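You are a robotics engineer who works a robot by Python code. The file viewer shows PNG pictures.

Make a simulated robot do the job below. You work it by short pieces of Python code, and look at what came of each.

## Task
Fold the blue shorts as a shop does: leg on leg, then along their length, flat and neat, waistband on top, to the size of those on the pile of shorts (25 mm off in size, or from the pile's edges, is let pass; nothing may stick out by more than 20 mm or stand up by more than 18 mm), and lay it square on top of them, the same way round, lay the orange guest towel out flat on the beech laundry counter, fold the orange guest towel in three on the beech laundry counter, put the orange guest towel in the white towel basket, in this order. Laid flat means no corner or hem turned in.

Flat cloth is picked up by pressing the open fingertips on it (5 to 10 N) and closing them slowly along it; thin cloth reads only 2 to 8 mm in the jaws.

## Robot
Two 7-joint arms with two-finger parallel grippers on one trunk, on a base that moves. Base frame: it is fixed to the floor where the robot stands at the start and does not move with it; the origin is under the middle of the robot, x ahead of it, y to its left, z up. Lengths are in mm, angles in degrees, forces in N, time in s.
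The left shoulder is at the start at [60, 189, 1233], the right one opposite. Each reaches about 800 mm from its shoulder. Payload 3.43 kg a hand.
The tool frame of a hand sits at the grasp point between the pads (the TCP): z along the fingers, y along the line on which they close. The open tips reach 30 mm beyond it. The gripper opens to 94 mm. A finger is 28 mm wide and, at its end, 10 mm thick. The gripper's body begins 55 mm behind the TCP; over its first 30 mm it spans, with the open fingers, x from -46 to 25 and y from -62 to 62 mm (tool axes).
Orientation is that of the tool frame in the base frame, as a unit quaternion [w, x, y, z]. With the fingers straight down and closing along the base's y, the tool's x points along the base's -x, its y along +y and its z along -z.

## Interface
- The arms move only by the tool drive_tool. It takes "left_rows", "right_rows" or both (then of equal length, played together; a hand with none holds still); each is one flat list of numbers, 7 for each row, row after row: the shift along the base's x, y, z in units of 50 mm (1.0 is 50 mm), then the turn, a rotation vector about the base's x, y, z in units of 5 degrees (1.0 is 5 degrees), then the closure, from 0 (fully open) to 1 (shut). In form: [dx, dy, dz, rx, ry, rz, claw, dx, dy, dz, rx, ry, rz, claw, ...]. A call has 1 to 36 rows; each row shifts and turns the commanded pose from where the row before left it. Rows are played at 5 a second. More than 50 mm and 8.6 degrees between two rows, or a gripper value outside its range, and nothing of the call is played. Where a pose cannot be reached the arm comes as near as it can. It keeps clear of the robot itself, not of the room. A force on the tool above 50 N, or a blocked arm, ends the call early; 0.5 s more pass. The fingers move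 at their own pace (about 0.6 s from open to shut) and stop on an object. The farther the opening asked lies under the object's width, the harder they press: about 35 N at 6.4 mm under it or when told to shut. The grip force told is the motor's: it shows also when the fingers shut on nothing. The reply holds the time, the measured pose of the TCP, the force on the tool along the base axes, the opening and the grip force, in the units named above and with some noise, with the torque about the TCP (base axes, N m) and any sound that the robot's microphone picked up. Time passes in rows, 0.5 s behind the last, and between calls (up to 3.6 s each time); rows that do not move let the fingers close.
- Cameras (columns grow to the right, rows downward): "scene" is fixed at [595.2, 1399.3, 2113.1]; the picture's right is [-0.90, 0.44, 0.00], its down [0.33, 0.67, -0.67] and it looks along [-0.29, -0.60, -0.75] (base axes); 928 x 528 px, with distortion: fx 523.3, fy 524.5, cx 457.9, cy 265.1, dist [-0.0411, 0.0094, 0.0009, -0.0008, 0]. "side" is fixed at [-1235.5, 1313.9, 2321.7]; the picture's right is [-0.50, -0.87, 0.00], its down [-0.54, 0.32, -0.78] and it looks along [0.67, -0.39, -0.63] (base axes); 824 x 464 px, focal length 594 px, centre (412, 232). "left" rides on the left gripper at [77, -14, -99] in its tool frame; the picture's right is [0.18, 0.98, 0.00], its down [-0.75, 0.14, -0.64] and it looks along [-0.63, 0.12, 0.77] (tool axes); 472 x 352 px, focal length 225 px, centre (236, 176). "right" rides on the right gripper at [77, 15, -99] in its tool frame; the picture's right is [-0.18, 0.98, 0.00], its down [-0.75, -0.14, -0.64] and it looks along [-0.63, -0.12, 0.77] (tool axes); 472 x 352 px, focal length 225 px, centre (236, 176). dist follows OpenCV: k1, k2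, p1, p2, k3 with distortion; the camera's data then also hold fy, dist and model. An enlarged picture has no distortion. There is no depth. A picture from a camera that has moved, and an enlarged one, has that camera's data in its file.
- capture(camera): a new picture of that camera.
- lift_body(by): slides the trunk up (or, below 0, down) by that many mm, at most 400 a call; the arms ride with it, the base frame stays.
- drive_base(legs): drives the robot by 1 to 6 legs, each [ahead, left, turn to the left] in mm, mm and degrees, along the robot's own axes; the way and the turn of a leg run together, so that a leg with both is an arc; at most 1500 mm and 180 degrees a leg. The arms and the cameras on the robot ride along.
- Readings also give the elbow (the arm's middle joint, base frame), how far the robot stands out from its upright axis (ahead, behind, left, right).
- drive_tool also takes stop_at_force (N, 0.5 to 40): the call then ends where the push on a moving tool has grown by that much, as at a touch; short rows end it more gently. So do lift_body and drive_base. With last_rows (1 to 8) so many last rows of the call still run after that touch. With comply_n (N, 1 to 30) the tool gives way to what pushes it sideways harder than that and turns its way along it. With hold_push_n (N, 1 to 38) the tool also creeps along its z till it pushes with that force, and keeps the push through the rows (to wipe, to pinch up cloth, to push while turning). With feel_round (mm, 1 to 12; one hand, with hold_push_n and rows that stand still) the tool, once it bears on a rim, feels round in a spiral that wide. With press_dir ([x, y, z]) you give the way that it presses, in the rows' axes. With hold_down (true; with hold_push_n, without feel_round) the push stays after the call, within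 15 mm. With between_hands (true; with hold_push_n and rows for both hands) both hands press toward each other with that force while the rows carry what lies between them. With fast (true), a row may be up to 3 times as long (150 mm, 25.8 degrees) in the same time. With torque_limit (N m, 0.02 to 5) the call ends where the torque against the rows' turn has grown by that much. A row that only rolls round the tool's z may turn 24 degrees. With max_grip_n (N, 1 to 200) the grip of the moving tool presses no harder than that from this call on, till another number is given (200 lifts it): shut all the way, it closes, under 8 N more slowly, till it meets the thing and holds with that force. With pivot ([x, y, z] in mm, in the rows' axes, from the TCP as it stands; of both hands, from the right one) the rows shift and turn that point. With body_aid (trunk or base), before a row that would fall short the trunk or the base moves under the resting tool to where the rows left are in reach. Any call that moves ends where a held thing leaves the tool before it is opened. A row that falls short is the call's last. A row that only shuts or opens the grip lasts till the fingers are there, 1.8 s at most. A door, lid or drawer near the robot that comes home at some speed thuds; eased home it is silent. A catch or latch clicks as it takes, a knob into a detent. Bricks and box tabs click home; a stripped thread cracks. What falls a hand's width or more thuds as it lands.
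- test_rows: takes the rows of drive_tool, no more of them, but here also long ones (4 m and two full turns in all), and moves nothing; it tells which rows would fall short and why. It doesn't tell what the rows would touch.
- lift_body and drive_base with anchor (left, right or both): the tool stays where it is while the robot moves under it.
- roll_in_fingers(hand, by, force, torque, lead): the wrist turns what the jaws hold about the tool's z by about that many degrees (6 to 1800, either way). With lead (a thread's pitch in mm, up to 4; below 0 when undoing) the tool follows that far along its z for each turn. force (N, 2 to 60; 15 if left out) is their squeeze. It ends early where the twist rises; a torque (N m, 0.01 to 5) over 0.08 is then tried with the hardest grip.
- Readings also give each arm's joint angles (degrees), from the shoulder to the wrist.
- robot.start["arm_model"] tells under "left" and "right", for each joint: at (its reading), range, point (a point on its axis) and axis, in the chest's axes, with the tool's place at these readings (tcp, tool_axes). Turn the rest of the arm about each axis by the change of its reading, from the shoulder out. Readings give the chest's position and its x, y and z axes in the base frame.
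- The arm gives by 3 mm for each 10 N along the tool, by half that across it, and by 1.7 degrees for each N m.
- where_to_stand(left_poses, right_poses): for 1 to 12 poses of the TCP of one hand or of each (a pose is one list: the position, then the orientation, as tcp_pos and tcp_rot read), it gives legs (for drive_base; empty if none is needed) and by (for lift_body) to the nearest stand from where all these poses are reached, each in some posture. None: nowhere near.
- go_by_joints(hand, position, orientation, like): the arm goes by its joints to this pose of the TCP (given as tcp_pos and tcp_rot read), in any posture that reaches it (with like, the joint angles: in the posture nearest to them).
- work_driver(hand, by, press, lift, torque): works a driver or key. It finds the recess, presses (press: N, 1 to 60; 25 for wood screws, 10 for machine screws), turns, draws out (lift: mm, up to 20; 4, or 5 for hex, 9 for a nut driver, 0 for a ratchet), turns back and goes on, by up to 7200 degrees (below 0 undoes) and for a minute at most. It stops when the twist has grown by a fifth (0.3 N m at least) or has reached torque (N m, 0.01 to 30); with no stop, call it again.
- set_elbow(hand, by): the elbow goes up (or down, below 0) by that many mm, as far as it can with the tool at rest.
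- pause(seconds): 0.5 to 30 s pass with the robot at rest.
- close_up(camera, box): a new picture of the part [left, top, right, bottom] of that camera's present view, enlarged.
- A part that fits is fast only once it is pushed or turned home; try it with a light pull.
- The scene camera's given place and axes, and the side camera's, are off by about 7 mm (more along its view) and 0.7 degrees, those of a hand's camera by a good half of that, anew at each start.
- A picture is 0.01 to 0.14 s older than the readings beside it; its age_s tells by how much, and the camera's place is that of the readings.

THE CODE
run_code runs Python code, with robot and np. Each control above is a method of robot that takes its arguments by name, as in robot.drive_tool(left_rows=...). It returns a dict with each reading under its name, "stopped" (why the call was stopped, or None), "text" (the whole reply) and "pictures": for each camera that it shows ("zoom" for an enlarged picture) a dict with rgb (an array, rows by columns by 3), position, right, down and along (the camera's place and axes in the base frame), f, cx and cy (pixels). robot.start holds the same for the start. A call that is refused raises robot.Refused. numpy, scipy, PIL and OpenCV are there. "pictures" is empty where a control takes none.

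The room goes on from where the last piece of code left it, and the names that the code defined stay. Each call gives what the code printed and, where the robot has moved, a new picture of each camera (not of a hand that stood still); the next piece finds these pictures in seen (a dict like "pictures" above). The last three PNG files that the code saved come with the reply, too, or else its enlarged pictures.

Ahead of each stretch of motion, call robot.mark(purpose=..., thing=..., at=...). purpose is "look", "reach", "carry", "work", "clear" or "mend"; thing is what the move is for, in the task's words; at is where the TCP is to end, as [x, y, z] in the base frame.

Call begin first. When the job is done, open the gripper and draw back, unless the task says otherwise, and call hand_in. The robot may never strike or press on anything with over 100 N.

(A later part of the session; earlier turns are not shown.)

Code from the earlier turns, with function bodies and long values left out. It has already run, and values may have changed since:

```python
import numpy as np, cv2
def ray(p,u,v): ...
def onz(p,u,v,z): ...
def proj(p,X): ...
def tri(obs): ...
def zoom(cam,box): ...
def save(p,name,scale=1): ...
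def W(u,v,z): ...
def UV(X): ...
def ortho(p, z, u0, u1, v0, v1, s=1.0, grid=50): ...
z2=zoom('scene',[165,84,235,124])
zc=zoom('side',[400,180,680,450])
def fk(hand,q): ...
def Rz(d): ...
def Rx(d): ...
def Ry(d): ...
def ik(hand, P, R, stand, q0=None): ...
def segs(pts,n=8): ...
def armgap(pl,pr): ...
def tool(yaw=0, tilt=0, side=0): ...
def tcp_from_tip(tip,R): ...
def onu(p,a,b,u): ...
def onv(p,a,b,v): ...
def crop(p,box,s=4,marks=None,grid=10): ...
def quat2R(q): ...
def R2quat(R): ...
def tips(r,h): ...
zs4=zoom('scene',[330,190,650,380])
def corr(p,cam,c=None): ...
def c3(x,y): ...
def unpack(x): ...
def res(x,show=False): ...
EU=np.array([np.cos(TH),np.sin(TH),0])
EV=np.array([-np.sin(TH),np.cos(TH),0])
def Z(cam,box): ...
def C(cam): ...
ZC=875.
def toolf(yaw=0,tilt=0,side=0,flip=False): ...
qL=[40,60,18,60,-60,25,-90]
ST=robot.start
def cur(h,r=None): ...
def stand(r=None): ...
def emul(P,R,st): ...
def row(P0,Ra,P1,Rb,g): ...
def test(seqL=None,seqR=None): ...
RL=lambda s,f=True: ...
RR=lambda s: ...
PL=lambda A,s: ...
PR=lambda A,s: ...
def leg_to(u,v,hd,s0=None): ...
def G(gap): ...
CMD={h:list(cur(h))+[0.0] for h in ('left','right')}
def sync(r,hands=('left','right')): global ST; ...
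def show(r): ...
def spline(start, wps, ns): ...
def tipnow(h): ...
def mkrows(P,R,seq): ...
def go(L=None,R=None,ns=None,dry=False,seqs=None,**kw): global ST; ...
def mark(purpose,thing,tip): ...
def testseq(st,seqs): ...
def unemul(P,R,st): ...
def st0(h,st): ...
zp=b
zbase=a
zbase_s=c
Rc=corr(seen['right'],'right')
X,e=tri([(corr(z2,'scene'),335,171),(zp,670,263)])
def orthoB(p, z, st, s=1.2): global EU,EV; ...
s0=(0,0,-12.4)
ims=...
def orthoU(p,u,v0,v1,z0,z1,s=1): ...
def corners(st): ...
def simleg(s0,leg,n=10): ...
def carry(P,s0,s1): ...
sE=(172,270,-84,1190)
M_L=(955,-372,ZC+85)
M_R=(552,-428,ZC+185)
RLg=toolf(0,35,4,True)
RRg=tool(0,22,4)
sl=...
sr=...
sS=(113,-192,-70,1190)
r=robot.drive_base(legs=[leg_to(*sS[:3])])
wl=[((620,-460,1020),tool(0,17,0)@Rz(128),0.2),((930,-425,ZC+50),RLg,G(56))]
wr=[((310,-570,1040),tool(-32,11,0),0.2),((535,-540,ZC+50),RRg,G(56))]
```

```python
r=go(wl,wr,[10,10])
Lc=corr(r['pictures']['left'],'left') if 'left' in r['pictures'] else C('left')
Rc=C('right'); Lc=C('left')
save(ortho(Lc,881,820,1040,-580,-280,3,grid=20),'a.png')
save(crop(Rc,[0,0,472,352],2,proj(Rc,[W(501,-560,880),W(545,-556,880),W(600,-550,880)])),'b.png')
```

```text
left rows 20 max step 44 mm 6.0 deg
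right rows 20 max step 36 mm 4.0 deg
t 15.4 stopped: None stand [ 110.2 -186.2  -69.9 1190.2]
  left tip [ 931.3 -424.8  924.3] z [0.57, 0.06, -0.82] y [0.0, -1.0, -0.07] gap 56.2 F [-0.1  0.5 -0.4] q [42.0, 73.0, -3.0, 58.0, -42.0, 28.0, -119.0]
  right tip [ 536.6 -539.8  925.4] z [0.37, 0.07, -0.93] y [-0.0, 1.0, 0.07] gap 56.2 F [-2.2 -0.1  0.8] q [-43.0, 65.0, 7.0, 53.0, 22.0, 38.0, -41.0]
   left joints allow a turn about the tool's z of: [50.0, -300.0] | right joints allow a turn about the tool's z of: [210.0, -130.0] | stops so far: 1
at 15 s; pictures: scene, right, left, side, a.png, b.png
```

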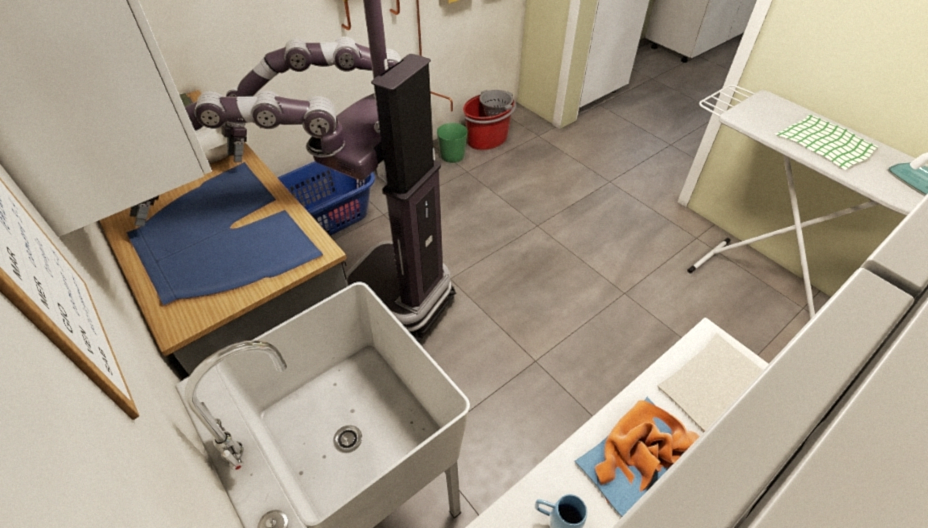

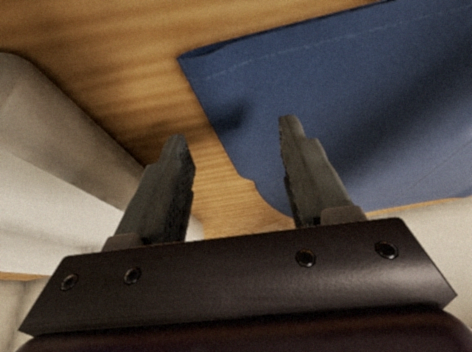

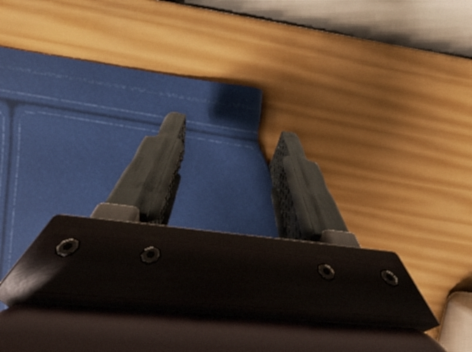

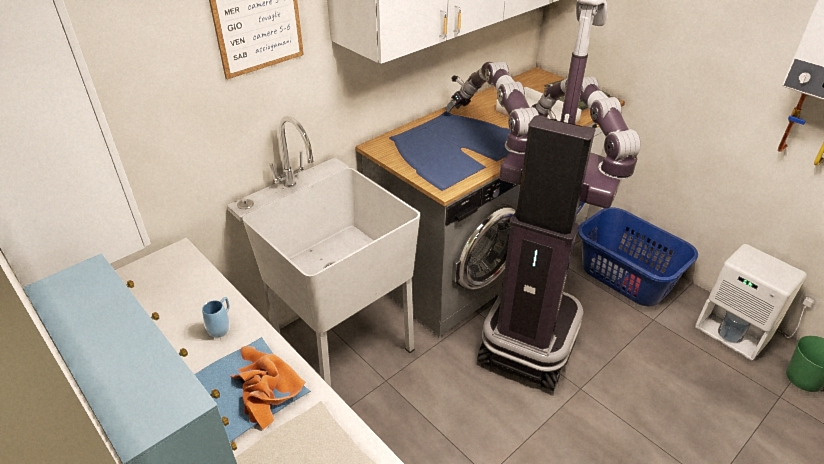

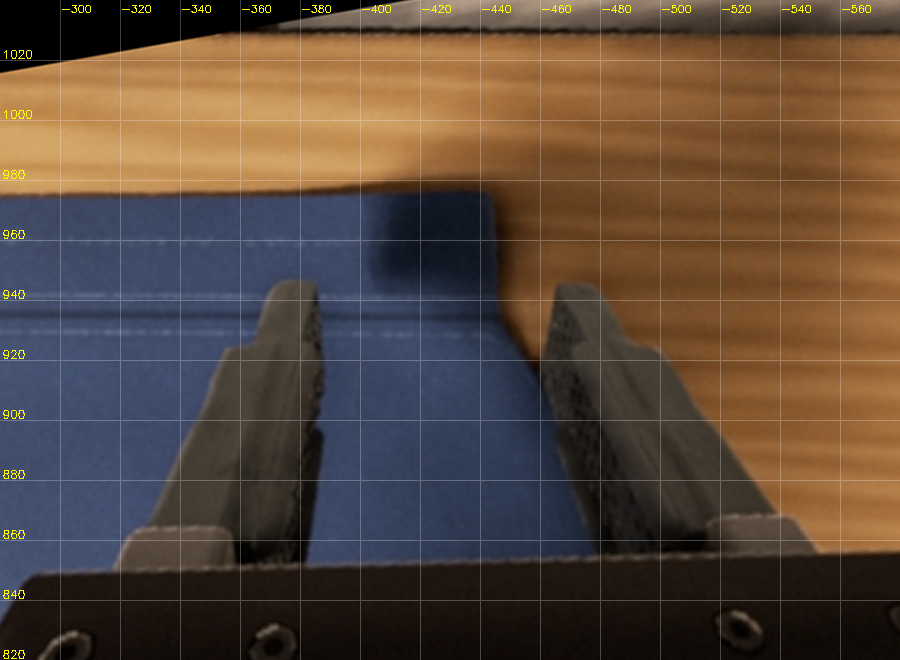

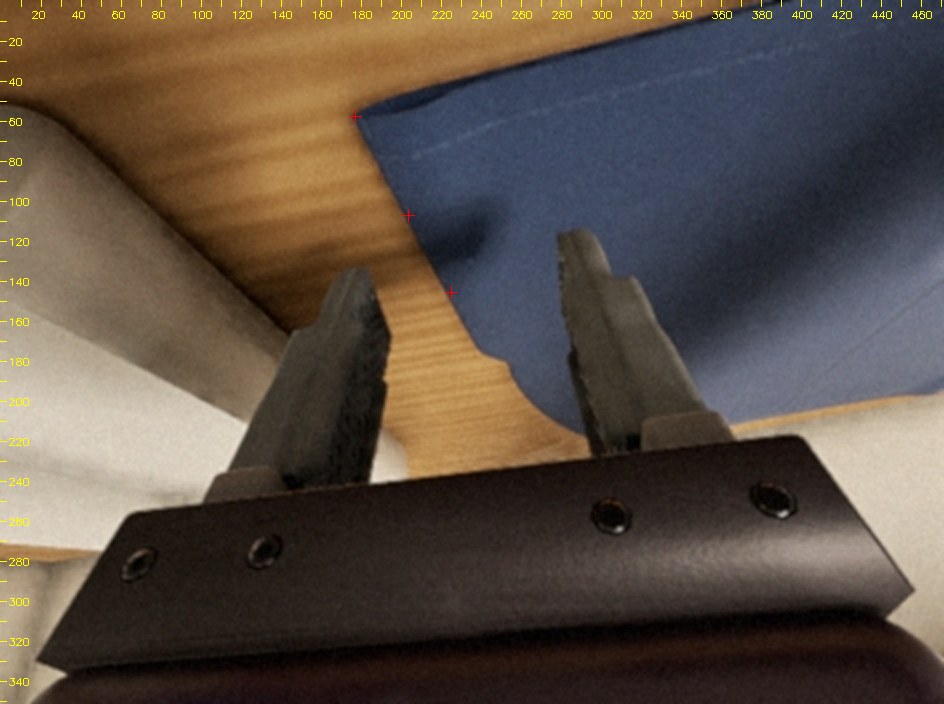

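```python
r=go([((960,-425,ZC+20),RLg,G(56))],[((545,-539,ZC+16),RRg,G(56))],[2],stop_at_force=6)
def still(h,n,g=None): 
    P,R=cur(h); return [(P,R,CMD[h][2] if g is None else g)]*n
r=go(seqs={h:still(h,5) for h in ('left','right')},hold_push_n=7,press_dir=[0,0,-1])
```

```text
left rows 2 max step 20 mm 0.1 deg
right rows 2 max step 18 mm 0.1 deg
t 18.2 stopped: None stand [ 110.2 -186.2  -69.9 1190.2]
  left tip [ 958.8 -424.1  895.6] z [0.58, 0.06, -0.81] y [0.0, -1.0, -0.07] gap 56.2 F [-0.6  0.6 -0.5] q [43.0, 86.0, -7.0, 43.0, -35.0, 33.0, -129.0]
  right tip [ 543.6 -538.5  891.6] z [0.38, 0.06, -0.92] y [0.01, 1.0, 0.07] gap 56.2 F [-2.1 -0.2  0.8] q [-44.0, 71.0, 7.0, 49.0, 22.0, 37.0, -40.0]
   left joints allow a turn about the tool's z of: [40.0, -310.0] | right joints allow a turn about the tool's z of: [210.0, -130.0] | stops so far: 1
left rows 5 max step 0 mm 0.0 deg
right rows 5 max step 0 mm 0.0 deg
t 19.6 stopped: None stand [ 110.2 -186.2  -69.9 1190.4]
  left tip [ 959.5 -424.   882.5] z [0.58, 0.06, -0.81] y [0.0, -1.0, -0.07] gap 55.8 F [-0.7  2.2  2.7] q [43.0, 89.0, -8.0, 39.0, -35.0, 33.0, -129.0]
  right tip [ 543.4 -538.6  880.5] z [0.38, 0.06, -0.92] y [0.01, 1.0, 0.07] gap 56.2 F [-2.  -0.5  1.3] q [-44.0, 73.0, 6.0, 48.0, 22.0, 36.0, -41.0]
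   left joints allow a turn about the tool's z of: [40.0, -310.0] | right joints allow a turn about the tool's z of: [210.0, -130.0] | stops so far: 1
at 20 s; pictures: scene, right, left, side
```

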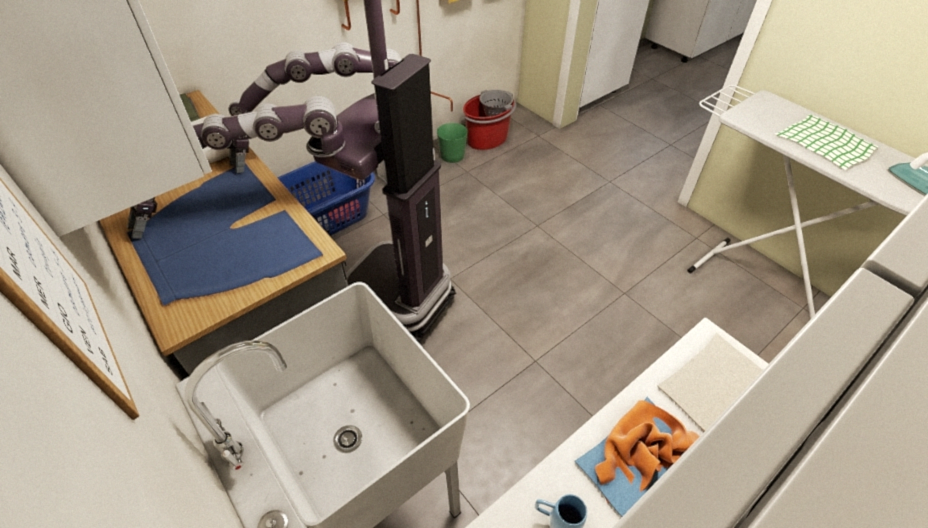

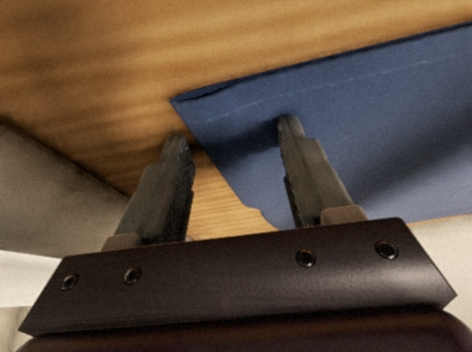

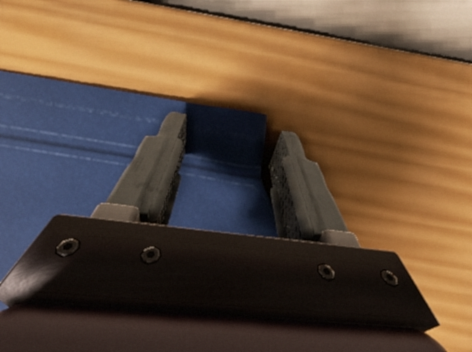

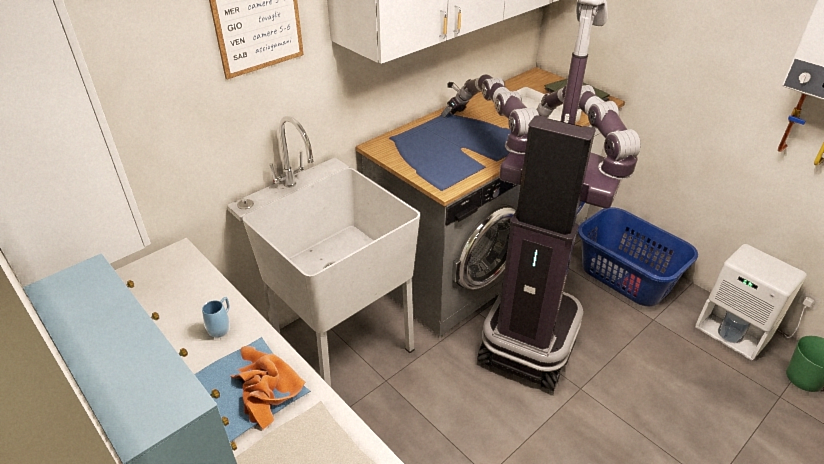

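```python
def pinchseq(h,g0,shift,npre=4,n=8,gend=8,npost=3):
    P,R=cur(h); s=[(P,R,G(g0))]*npre
    for k in range(1,n+1): s.append((P+np.array(shift)*k/n,R,G(g0+(gend-g0)*k/n)))
    s+=[(P+np.array(shift),R,1.0)]*npost
    return s
mark('reach','blue shorts',(960,-400,ZC+30))
r=go(seqs={h:pinchseq(h,56,(0,22,0)) for h in ('left','right')},hold_push_n=7,press_dir=[0,0,-1])
print(r['left_finger_force'],r['right_finger_force'])
a=Z('left',[136,60,336,210]); b=Z('right',[136,60,336,210]); save(np.hstack([a['rgb'],b['rgb']]),'a.png',1.5)
save(Z('scene',[110,150,340,310]),'b.png')
```

```text
left rows 15 max step 3 mm 0.0 deg
right rows 15 max step 3 mm 0.0 deg
t 27.6 stopped: None stand [ 110.2 -186.2  -69.9 1190.2]
  left tip [ 958.7 -403.3  882.7] z [0.58, 0.05, -0.81] y [-0.0, -1.0, -0.07] gap 8.2 F [-1.2 -0.8  7. ] q [45.0, 84.0, -5.0, 46.0, -39.0, 28.0, -126.0]
  right tip [ 544.7 -516.9  880.2] z [0.38, 0.06, -0.92] y [0.01, 1.0, 0.06] gap 8.6 F [-1.6 -1.   6.6] q [-46.0, 70.0, 8.0, 51.0, 22.0, 33.0, -40.0]
   left joints allow a turn about the tool's z of: [40.0, -310.0] | right joints allow a turn about the tool's z of: [210.0, -130.0] | stops so far: 1
32.4 5.2
at 28 s; pictures: scene, right, left, side, a.png, b.png
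```

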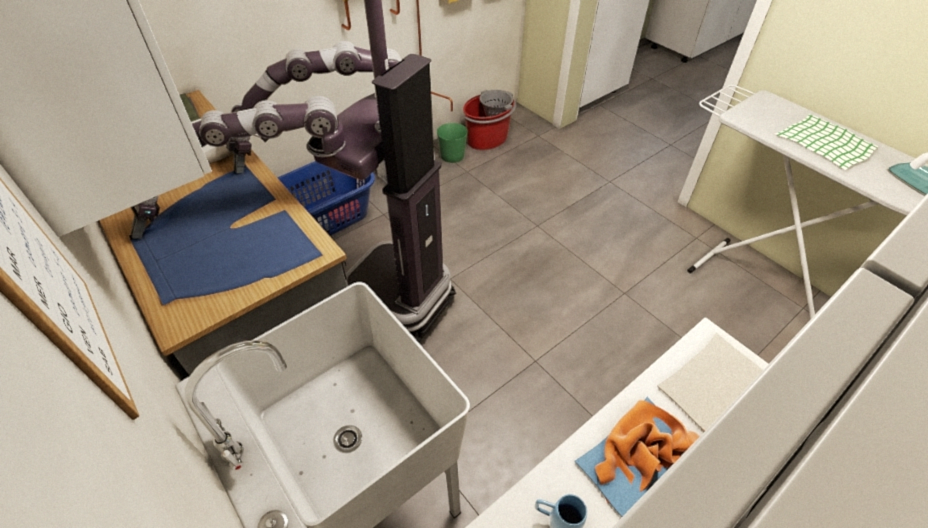

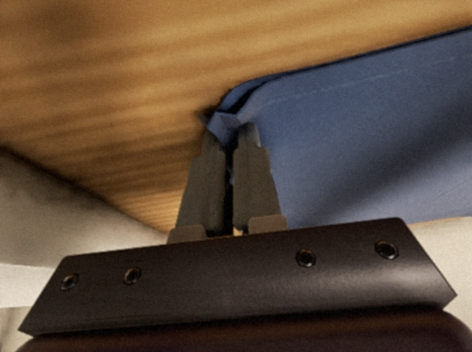

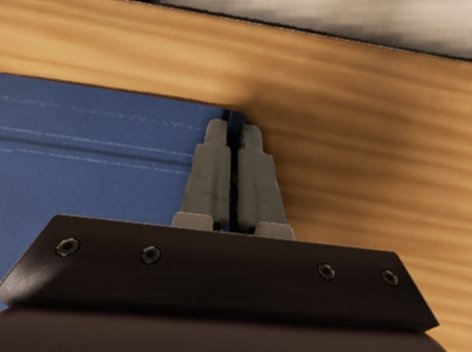

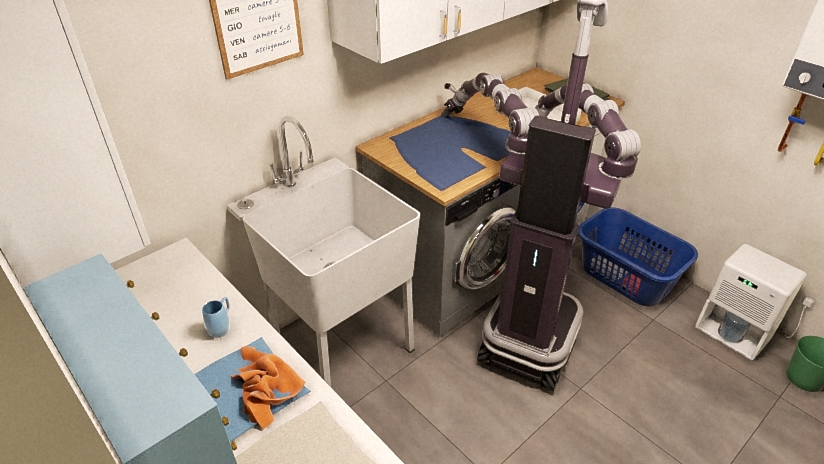

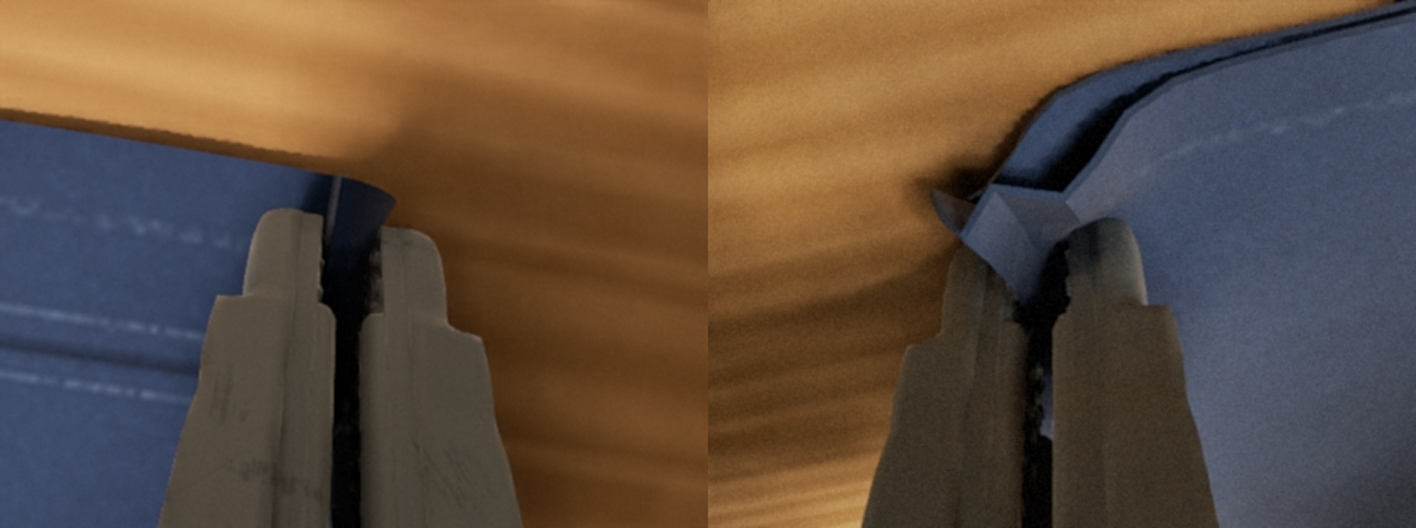

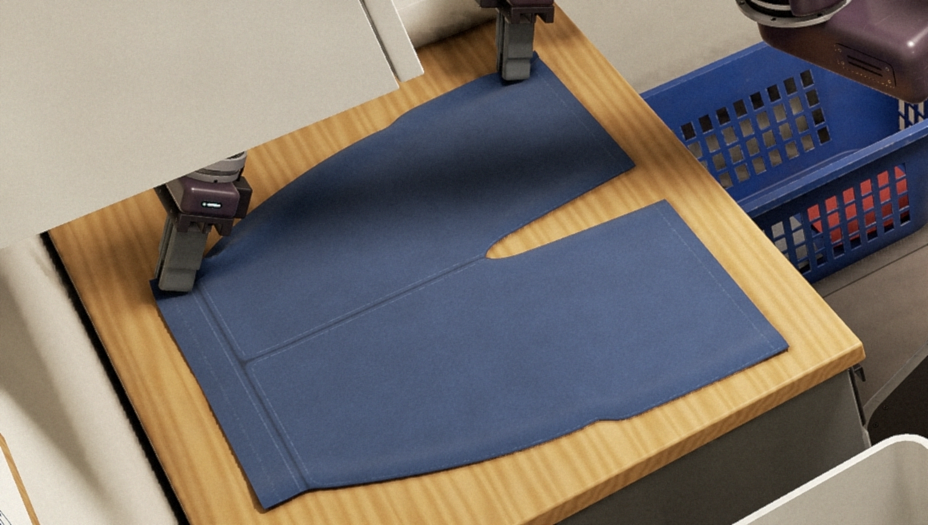

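```python
r=robot.capture(camera='right'); print(r['text'])
M_L=(964,-372,ZC+88); M_R=(556,-428,ZC+185)
RLm=toolf(7,35,-5,True); RRm=tool(7,25,0)
mark('work','blue shorts',(960,-89,ZC+40))
r=go([((960,-396,ZC+42),toolf(3,35,0,True),1),(M_L,RLm,1)],[((549,-494,ZC+90),tool(3,23,2),1),(M_R,RRm,1)],[5,5])
print(r['left_finger_force'],r['right_finger_force'])
save(Z('scene',[110,120,340,310]),'a.png'); save(Z('side',[375,70,565,200]),'b.png')
```

```text
taken
left rows 10 max step 12 mm 1.3 deg
right rows 10 max step 26 mm 1.0 deg
t 30.1 stopped: None stand [ 110.2 -186.2  -69.9 1190.1]
  left tip [ 964.1 -370.8  957.6] z [0.57, 0.0, -0.82] y [0.13, -0.99, 0.08] gap 8.2 F [-0.6  0.6 -1.1] q [49.0, 70.0, -4.0, 59.0, -29.0, 25.0, -128.0]
  right tip [ 555.4 -427.8 1055.9] z [0.42, 0.05, -0.91] y [-0.12, 0.99, 0.0] gap 3.1 F [-1.8 -0.   0.1] q [-55.0, 45.0, 8.0, 66.0, 14.0, 39.0, -31.0]
   left joints allow a turn about the tool's z of: [40.0, -310.0] | right joints allow a turn about the tool's z of: [200.0, -140.0] | stops so far: 1
32.5 25.8
at 30 s; pictures: scene, right, left, side, a.png, b.png
```

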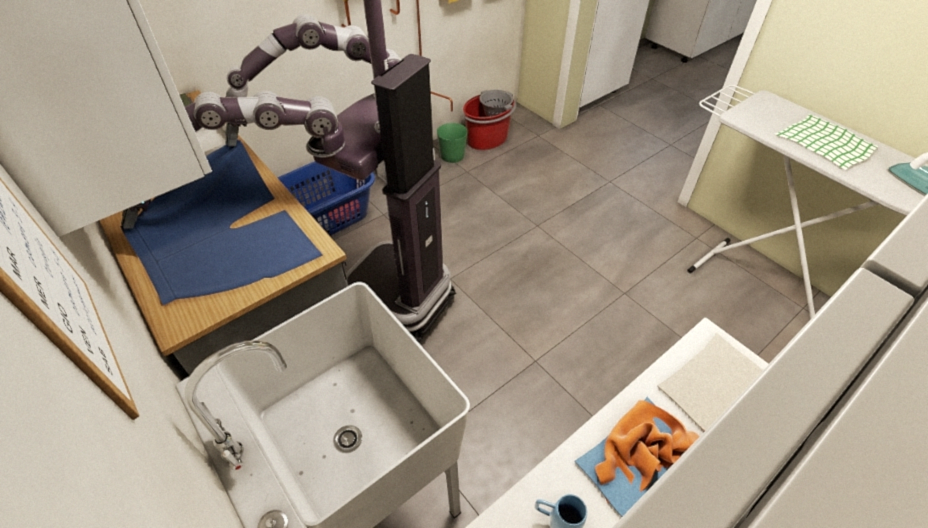

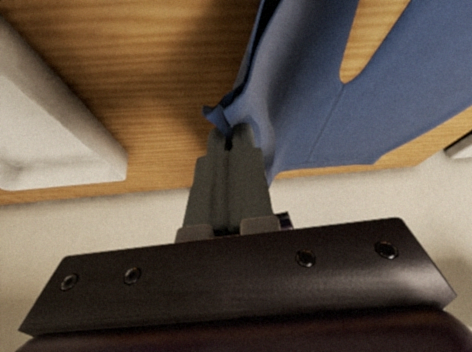

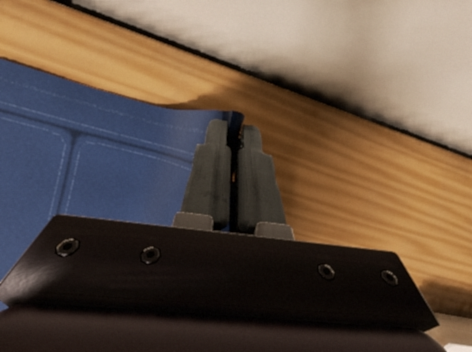

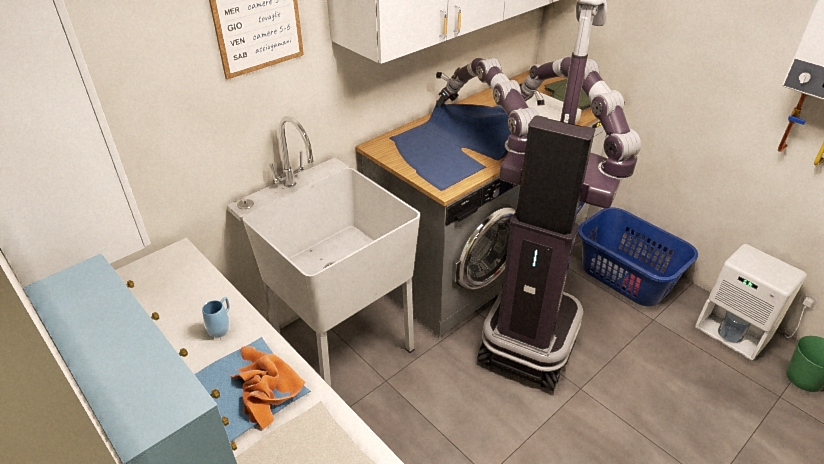

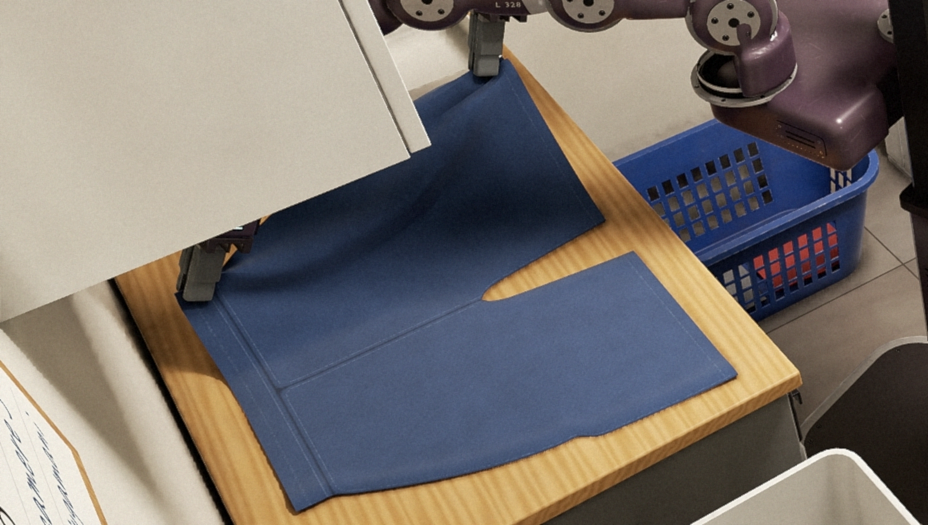

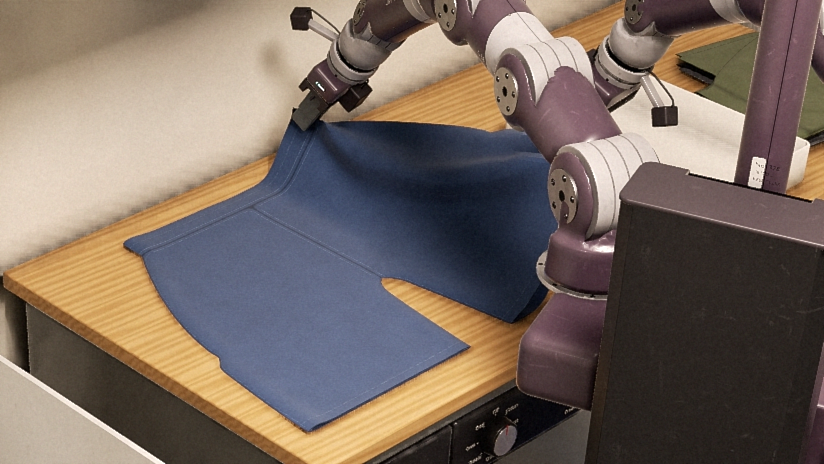

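```python
sE=(172,272,-84,1190)
lg=leg_to(*sE[:3]); print(lg,[tuple(float(x) for x in corners(s)[0].round()) for s in simleg(stand(),lg,6)])
print(carry(tipnow('left')[0],stand(),sE),carry(tipnow('right')[0],stand(),sE))
r=robot.drive_base(legs=[lg]); sync(r); show(r)
save(Z('scene',[110,120,340,310]),'a.png'); save(Z('side',[375,70,565,200]),'b.png')
```

```text
[-433.4782450087396, 164.05472437307094, -14.099999999999994] [(376.0, -323.0), (373.0, -257.0), (372.0, -190.0), (374.0, -124.0), (379.0, -57.0), (387.0, 9.0), (397.0, 74.0)]
[ 955.2 -115.1  957.6] [ 544.9  -70.8 1055.9]
t 33.7 stopped: None stand [ 167.1  265.7  -83.4 1190.1]
  left tip [ 954.  -107.   957.7] z [0.56, -0.13, -0.82] y [-0.11, -0.99, 0.09] gap 8.2 F [-0.6  0.6 -0.8] q [50.0, 69.0, -4.0, 59.0, -29.0, 25.0, -128.0]
  right tip [ 543.6  -65.6 1056.6] z [0.42, -0.05, -0.91] y [0.12, 0.99, 0.0] gap 3.1 F [-1.6  0.7  0. ] q [-55.0, 45.0, 8.0, 66.0, 14.0, 39.0, -31.0]
   stops so far: 1
at 34 s; pictures: scene, right, left, side, a.png, b.png
```

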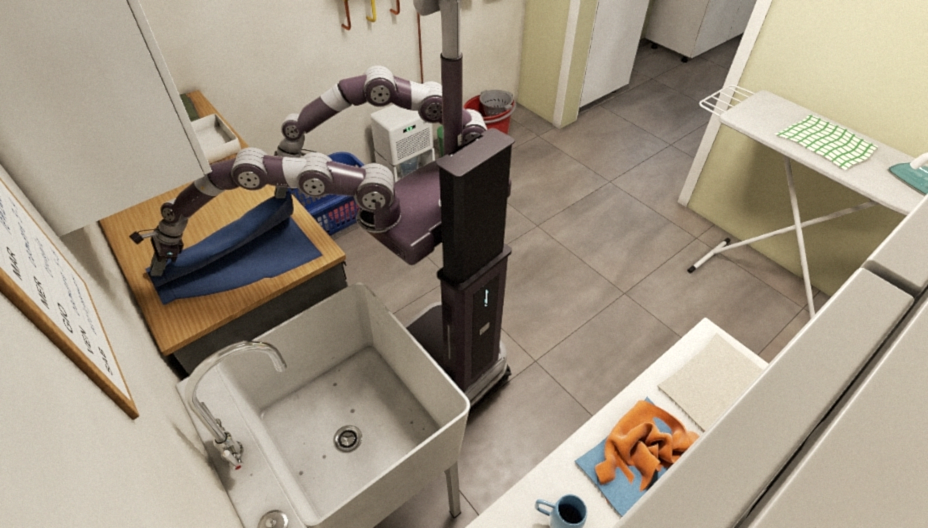

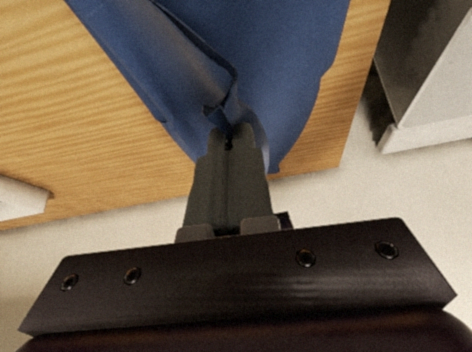

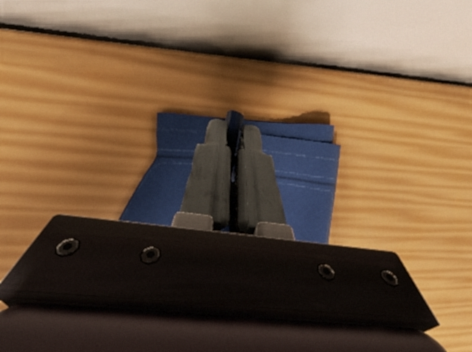

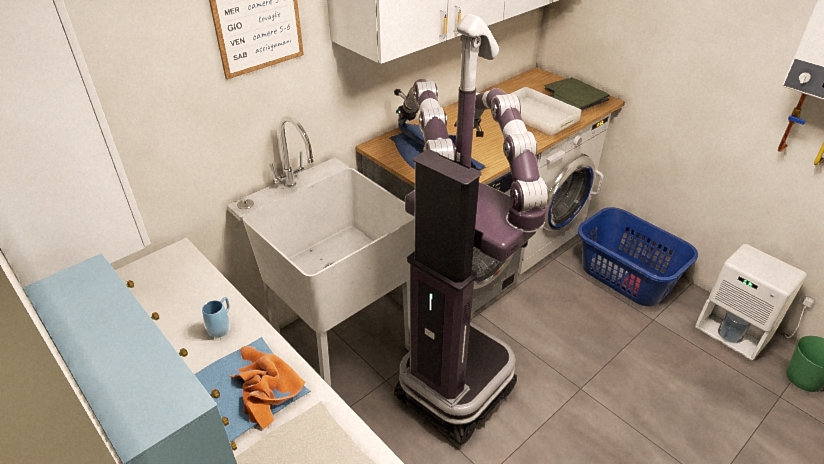

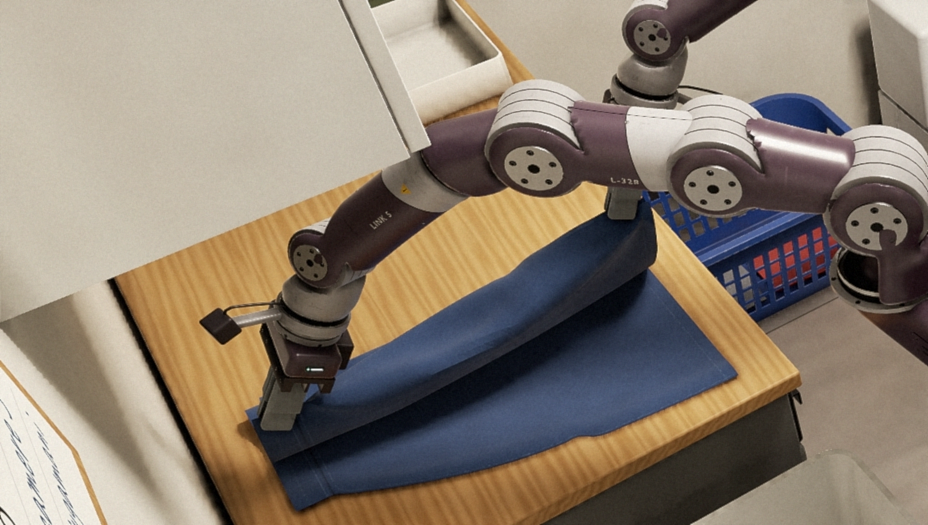

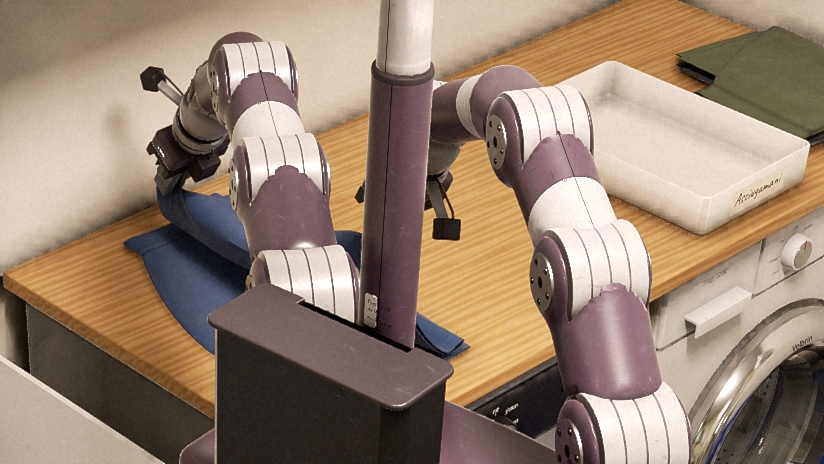

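```python
PILE=Z('side',[535,68,625,118]); BASK=Z('side',[495,78,595,142])
save(PILE,'a.png',1.5); save(ortho(PILE,904,460,860,-1260,-860,2.2,grid=20),'b.png')
a=Z('left',[100,60,400,280]); b=Z('right',[60,0,360,220]); c=Z('scene',[135,180,315,310])
save(np.vstack([np.hstack([a['rgb'],b['rgb']])[:,:928],c['rgb']]),'c.png',1.3)
```

```text
at 34 s; pictures: a.png, b.png, c.png
```

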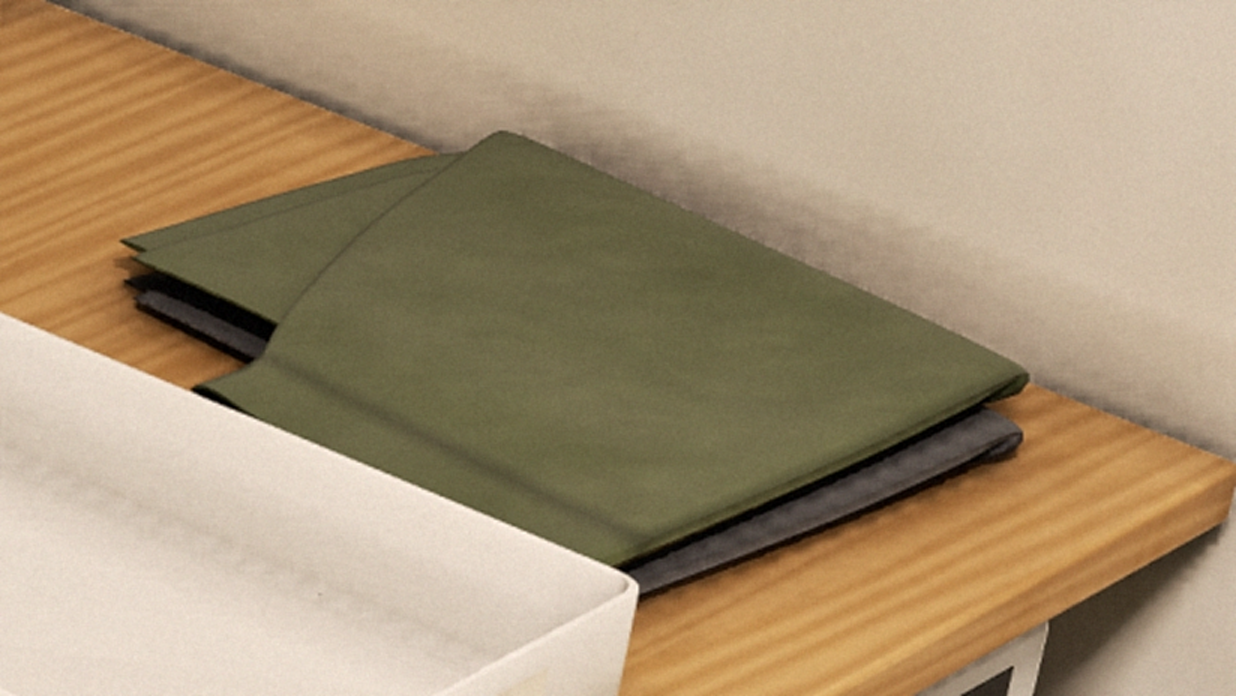

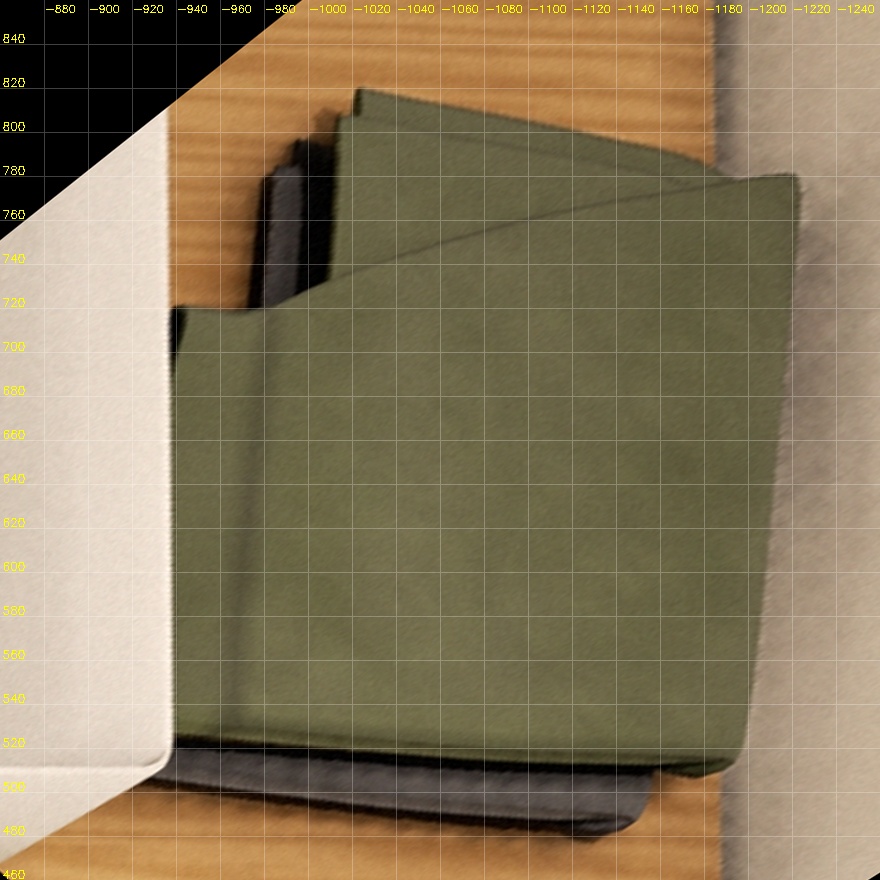

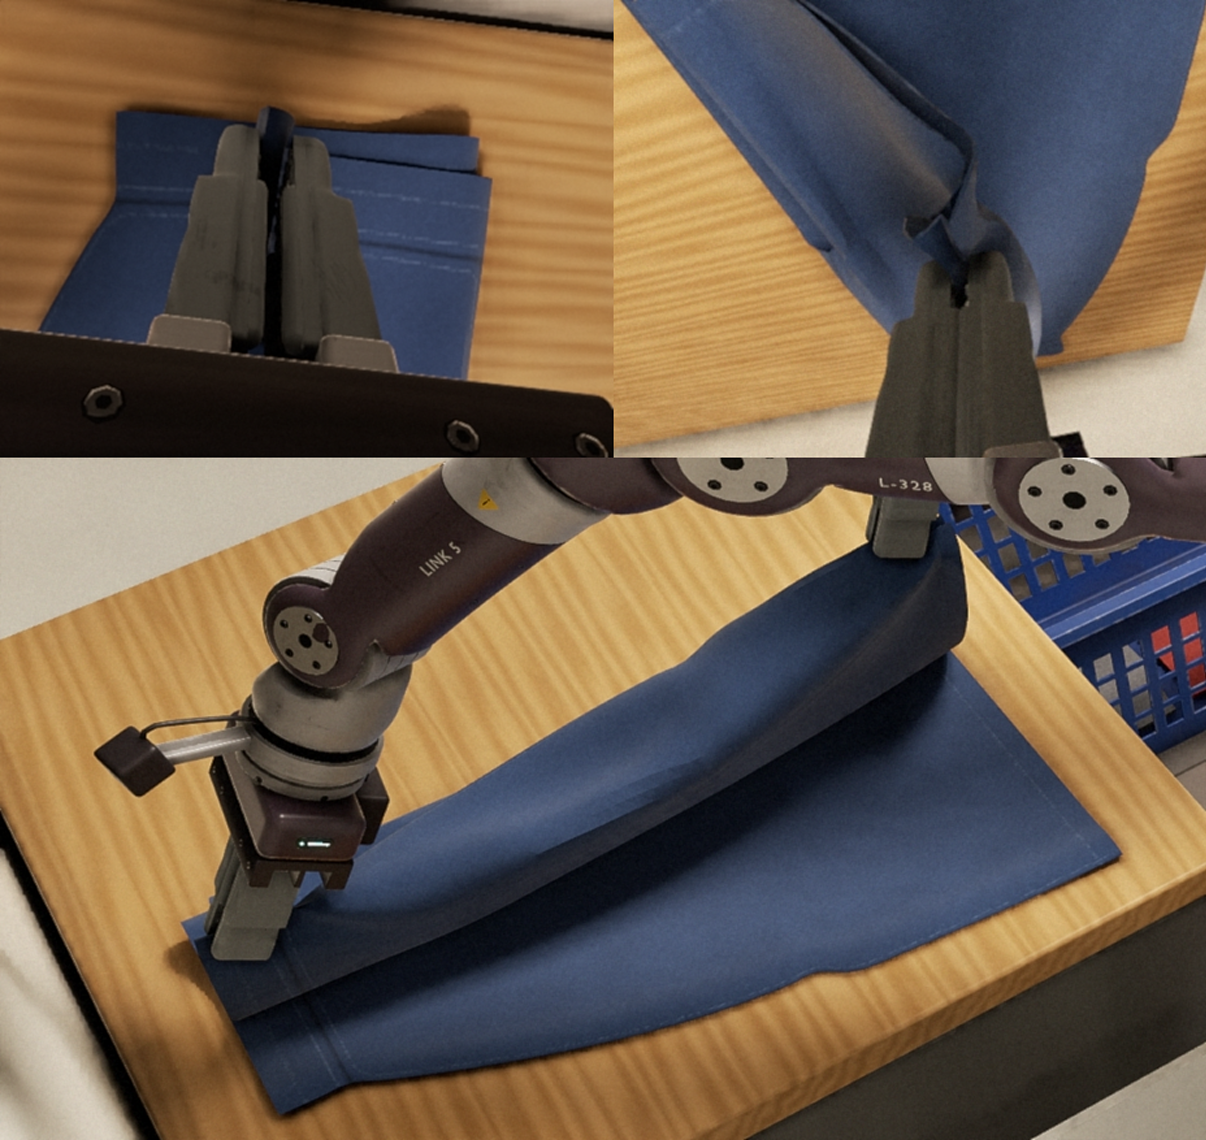

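```python
RLe=toolf(0,33,-40,True); RRe=tool(0,28,-18)
EL=(960,-92,ZC+28); ER=(546,20,ZC+26)
for nm,A,RA,B,RB in [('E',EL,RLe,ER,RRe)]:
    e1,q1,p1=ik('left',tcp_from_tip(A,RA),RA,stand(),ST['left_joint angles']); e2,q2,p2=ik('right',tcp_from_tip(B,RB),RB,stand(),ST['right_joint angles'])
    print(nm,'err %.0f %.0f gap %.0f'%(e1,e2,armgap(p1,p2)),q1.round(),q2.round())
wl=[((958,-95,ZC+62),toolf(-2,34,-28,True),1),(EL,RLe,1)]; wr=[((546,-2,ZC+105),tool(-3,27,-12),1),(ER,RRe,1)]
go(wl,wr,[5,5],dry=True)
```

```text
E err 0 0 gap 13 [ 61.  66.  17.  56. -66. -18. -72.] [-71.  50.  22.  74. -83.   9.  63.]
left rows 10 max step 9 mm 4.7 deg
right rows 10 max step 23 mm 2.6 deg
left hand would fall short: row 8, 9, 10 (row 8: joint 4, 7 at its end (1 is at the shoulder); short by 5.0 mm and 2.0 degrees; another posture of the arm reaches the last pose; with body_aid the robot looks for a place from which the rows are in reach)
at 34 s; pictures: scene, side
```

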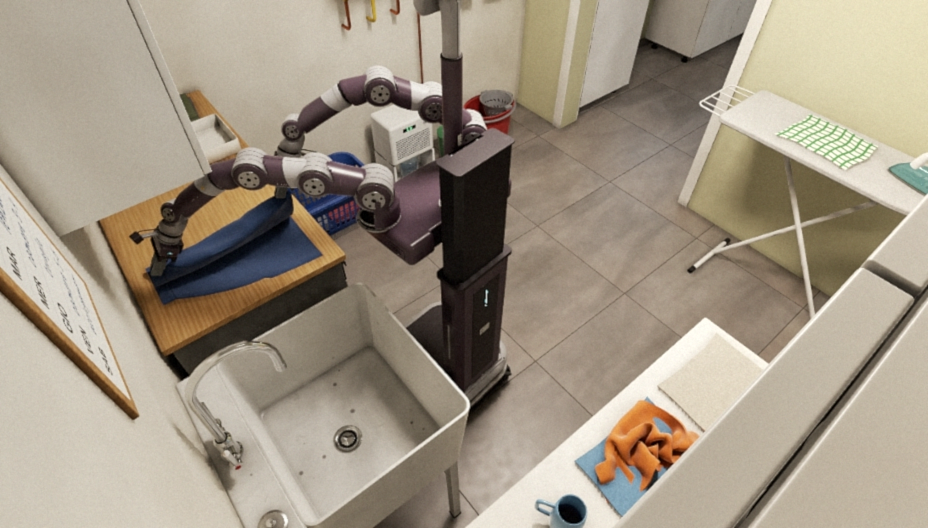

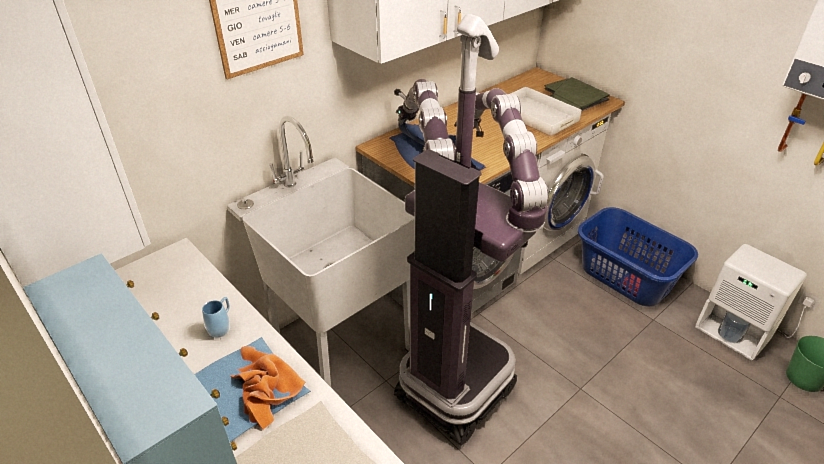

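```python
for tl,sl_,tr,sr_ in [(28,-28,26,-10),(24,-32,24,-10),(30,-22,26,-8)]:
    RLe=toolf(0,tl,sl_,True); RRe=tool(0,tr,sr_)
    e1,q1,p1=ik('left',tcp_from_tip(EL,RLe),RLe,stand(),ST['left_joint angles']); e2,q2,p2=ik('right',tcp_from_tip(ER,RRe),RRe,stand(),ST['right_joint angles'])
    print('err %.0f %.0f gap %.0f'%(e1,e2,armgap(p1,p2)),q1.round(),q2.round())
    wl=[((958,-95,ZC+62),toolf(-2,(tl+35)/2,sl_*.65,True),1),(EL,RLe,1)]; wr=[((546,-2,ZC+105),tool(-3,26,sr_*.6),1),(ER,RRe,1)]
    go(wl,wr,[5,5],dry=True)
```

```text
err 0 0 gap 30 [  59.   62.   41.   19.   27.   23. -170.] [-68.  51.  21.  71. -11.   9.  -7.]
left rows 10 max step 8 mm 2.8 deg
right rows 10 max step 23 mm 1.4 deg
every row is in reach
err 0 0 gap 30 [  61.   70.   14.   45. -131.  -23.  -12.] [-68.  52.  21.  69. -12.  13.  -7.]
left rows 10 max step 8 mm 3.4 deg
right rows 10 max step 23 mm 1.4 deg
every row is in reach
err 0 0 gap 33 [  56.   68.   14.   48.   15.   14. -160.] [-67.  51.  21.  71.   2.  10. -20.]
left rows 10 max step 8 mm 2.1 deg
right rows 10 max step 23 mm 1.3 deg
every row is in reach
at 34 s; pictures: scene, side
```

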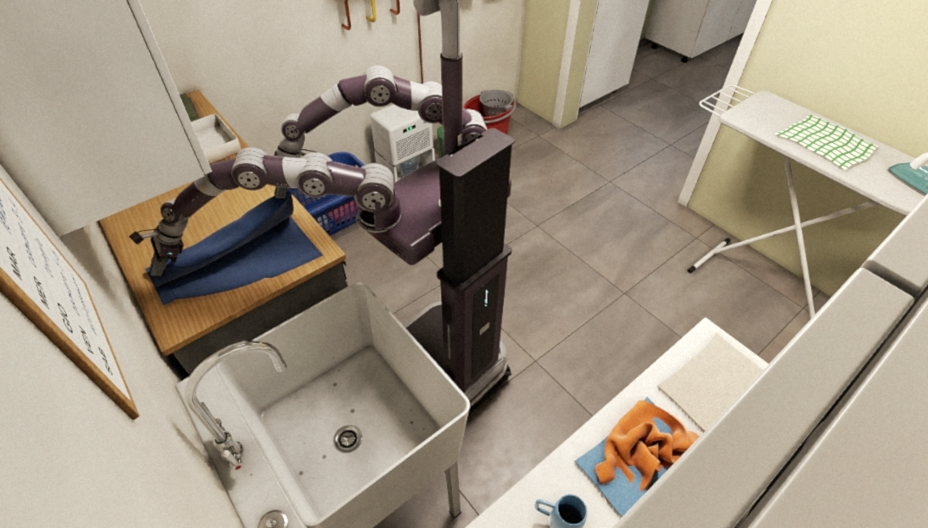

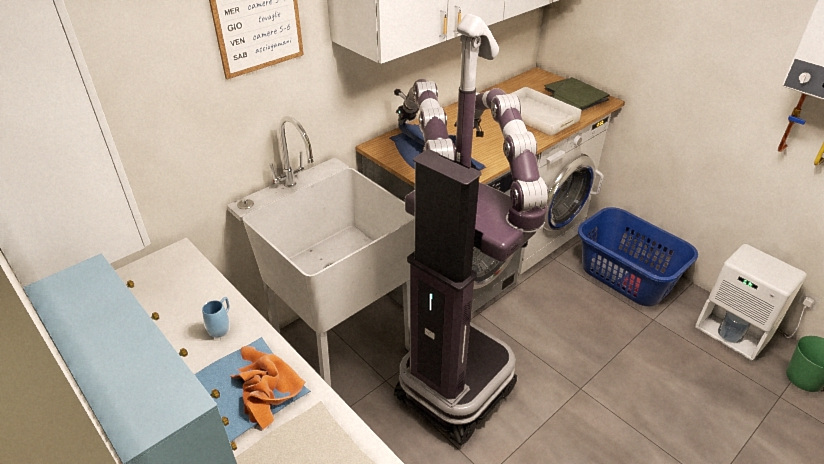

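```python
RLe=toolf(0,26,-28,True); RRe=tool(0,24,-12)
wl=[((958,-95,ZC+62),toolf(-2,30,-18,True),1),(EL,RLe,1)]; wr=[((546,-2,ZC+105),tool(-3,25,-7),1),(ER,RRe,1)]
r=go(wl,wr,[5,5])
def look3():
    a=Z('left',[100,60,400,280]); b=Z('right',[60,0,360,220]); c=Z('scene',[125,180,335,315])
    save(np.vstack([np.hstack([a['rgb'],b['rgb']])[:,:928],c['rgb']]),'c.png',1.3); return a,b,c
a,b,c=look3()
save(ortho(c,884,430,1040,-330,130,1.6),'a.png')
```

```text
left rows 10 max step 8 mm 2.9 deg
right rows 10 max step 23 mm 1.6 deg
t 36.1 stopped: None stand [ 167.1  265.6  -83.4 1190.5]
  left tip [960.  -92.4 902.3] z [0.44, -0.42, -0.8] y [0.0, -0.89, 0.46] gap 8.2 F [-0.9  0.7 -0.6] q [59.0, 62.0, 36.0, 24.0, 29.0, 24.0, -172.0]
  right tip [546.3  20.4 901.1] z [0.41, -0.19, -0.89] y [0.0, 0.98, -0.21] gap 3.1 F [-2.1  0.2  0.7] q [-68.0, 55.0, 12.0, 77.0, -26.0, 10.0, 7.0]
   left joints allow a turn about the tool's z of: [10.0, -360.0] | right joints allow a turn about the tool's z of: [180.0, -180.0] | stops so far: 1
at 37 s; pictures: scene, right, left, side, c.png, a.png
```

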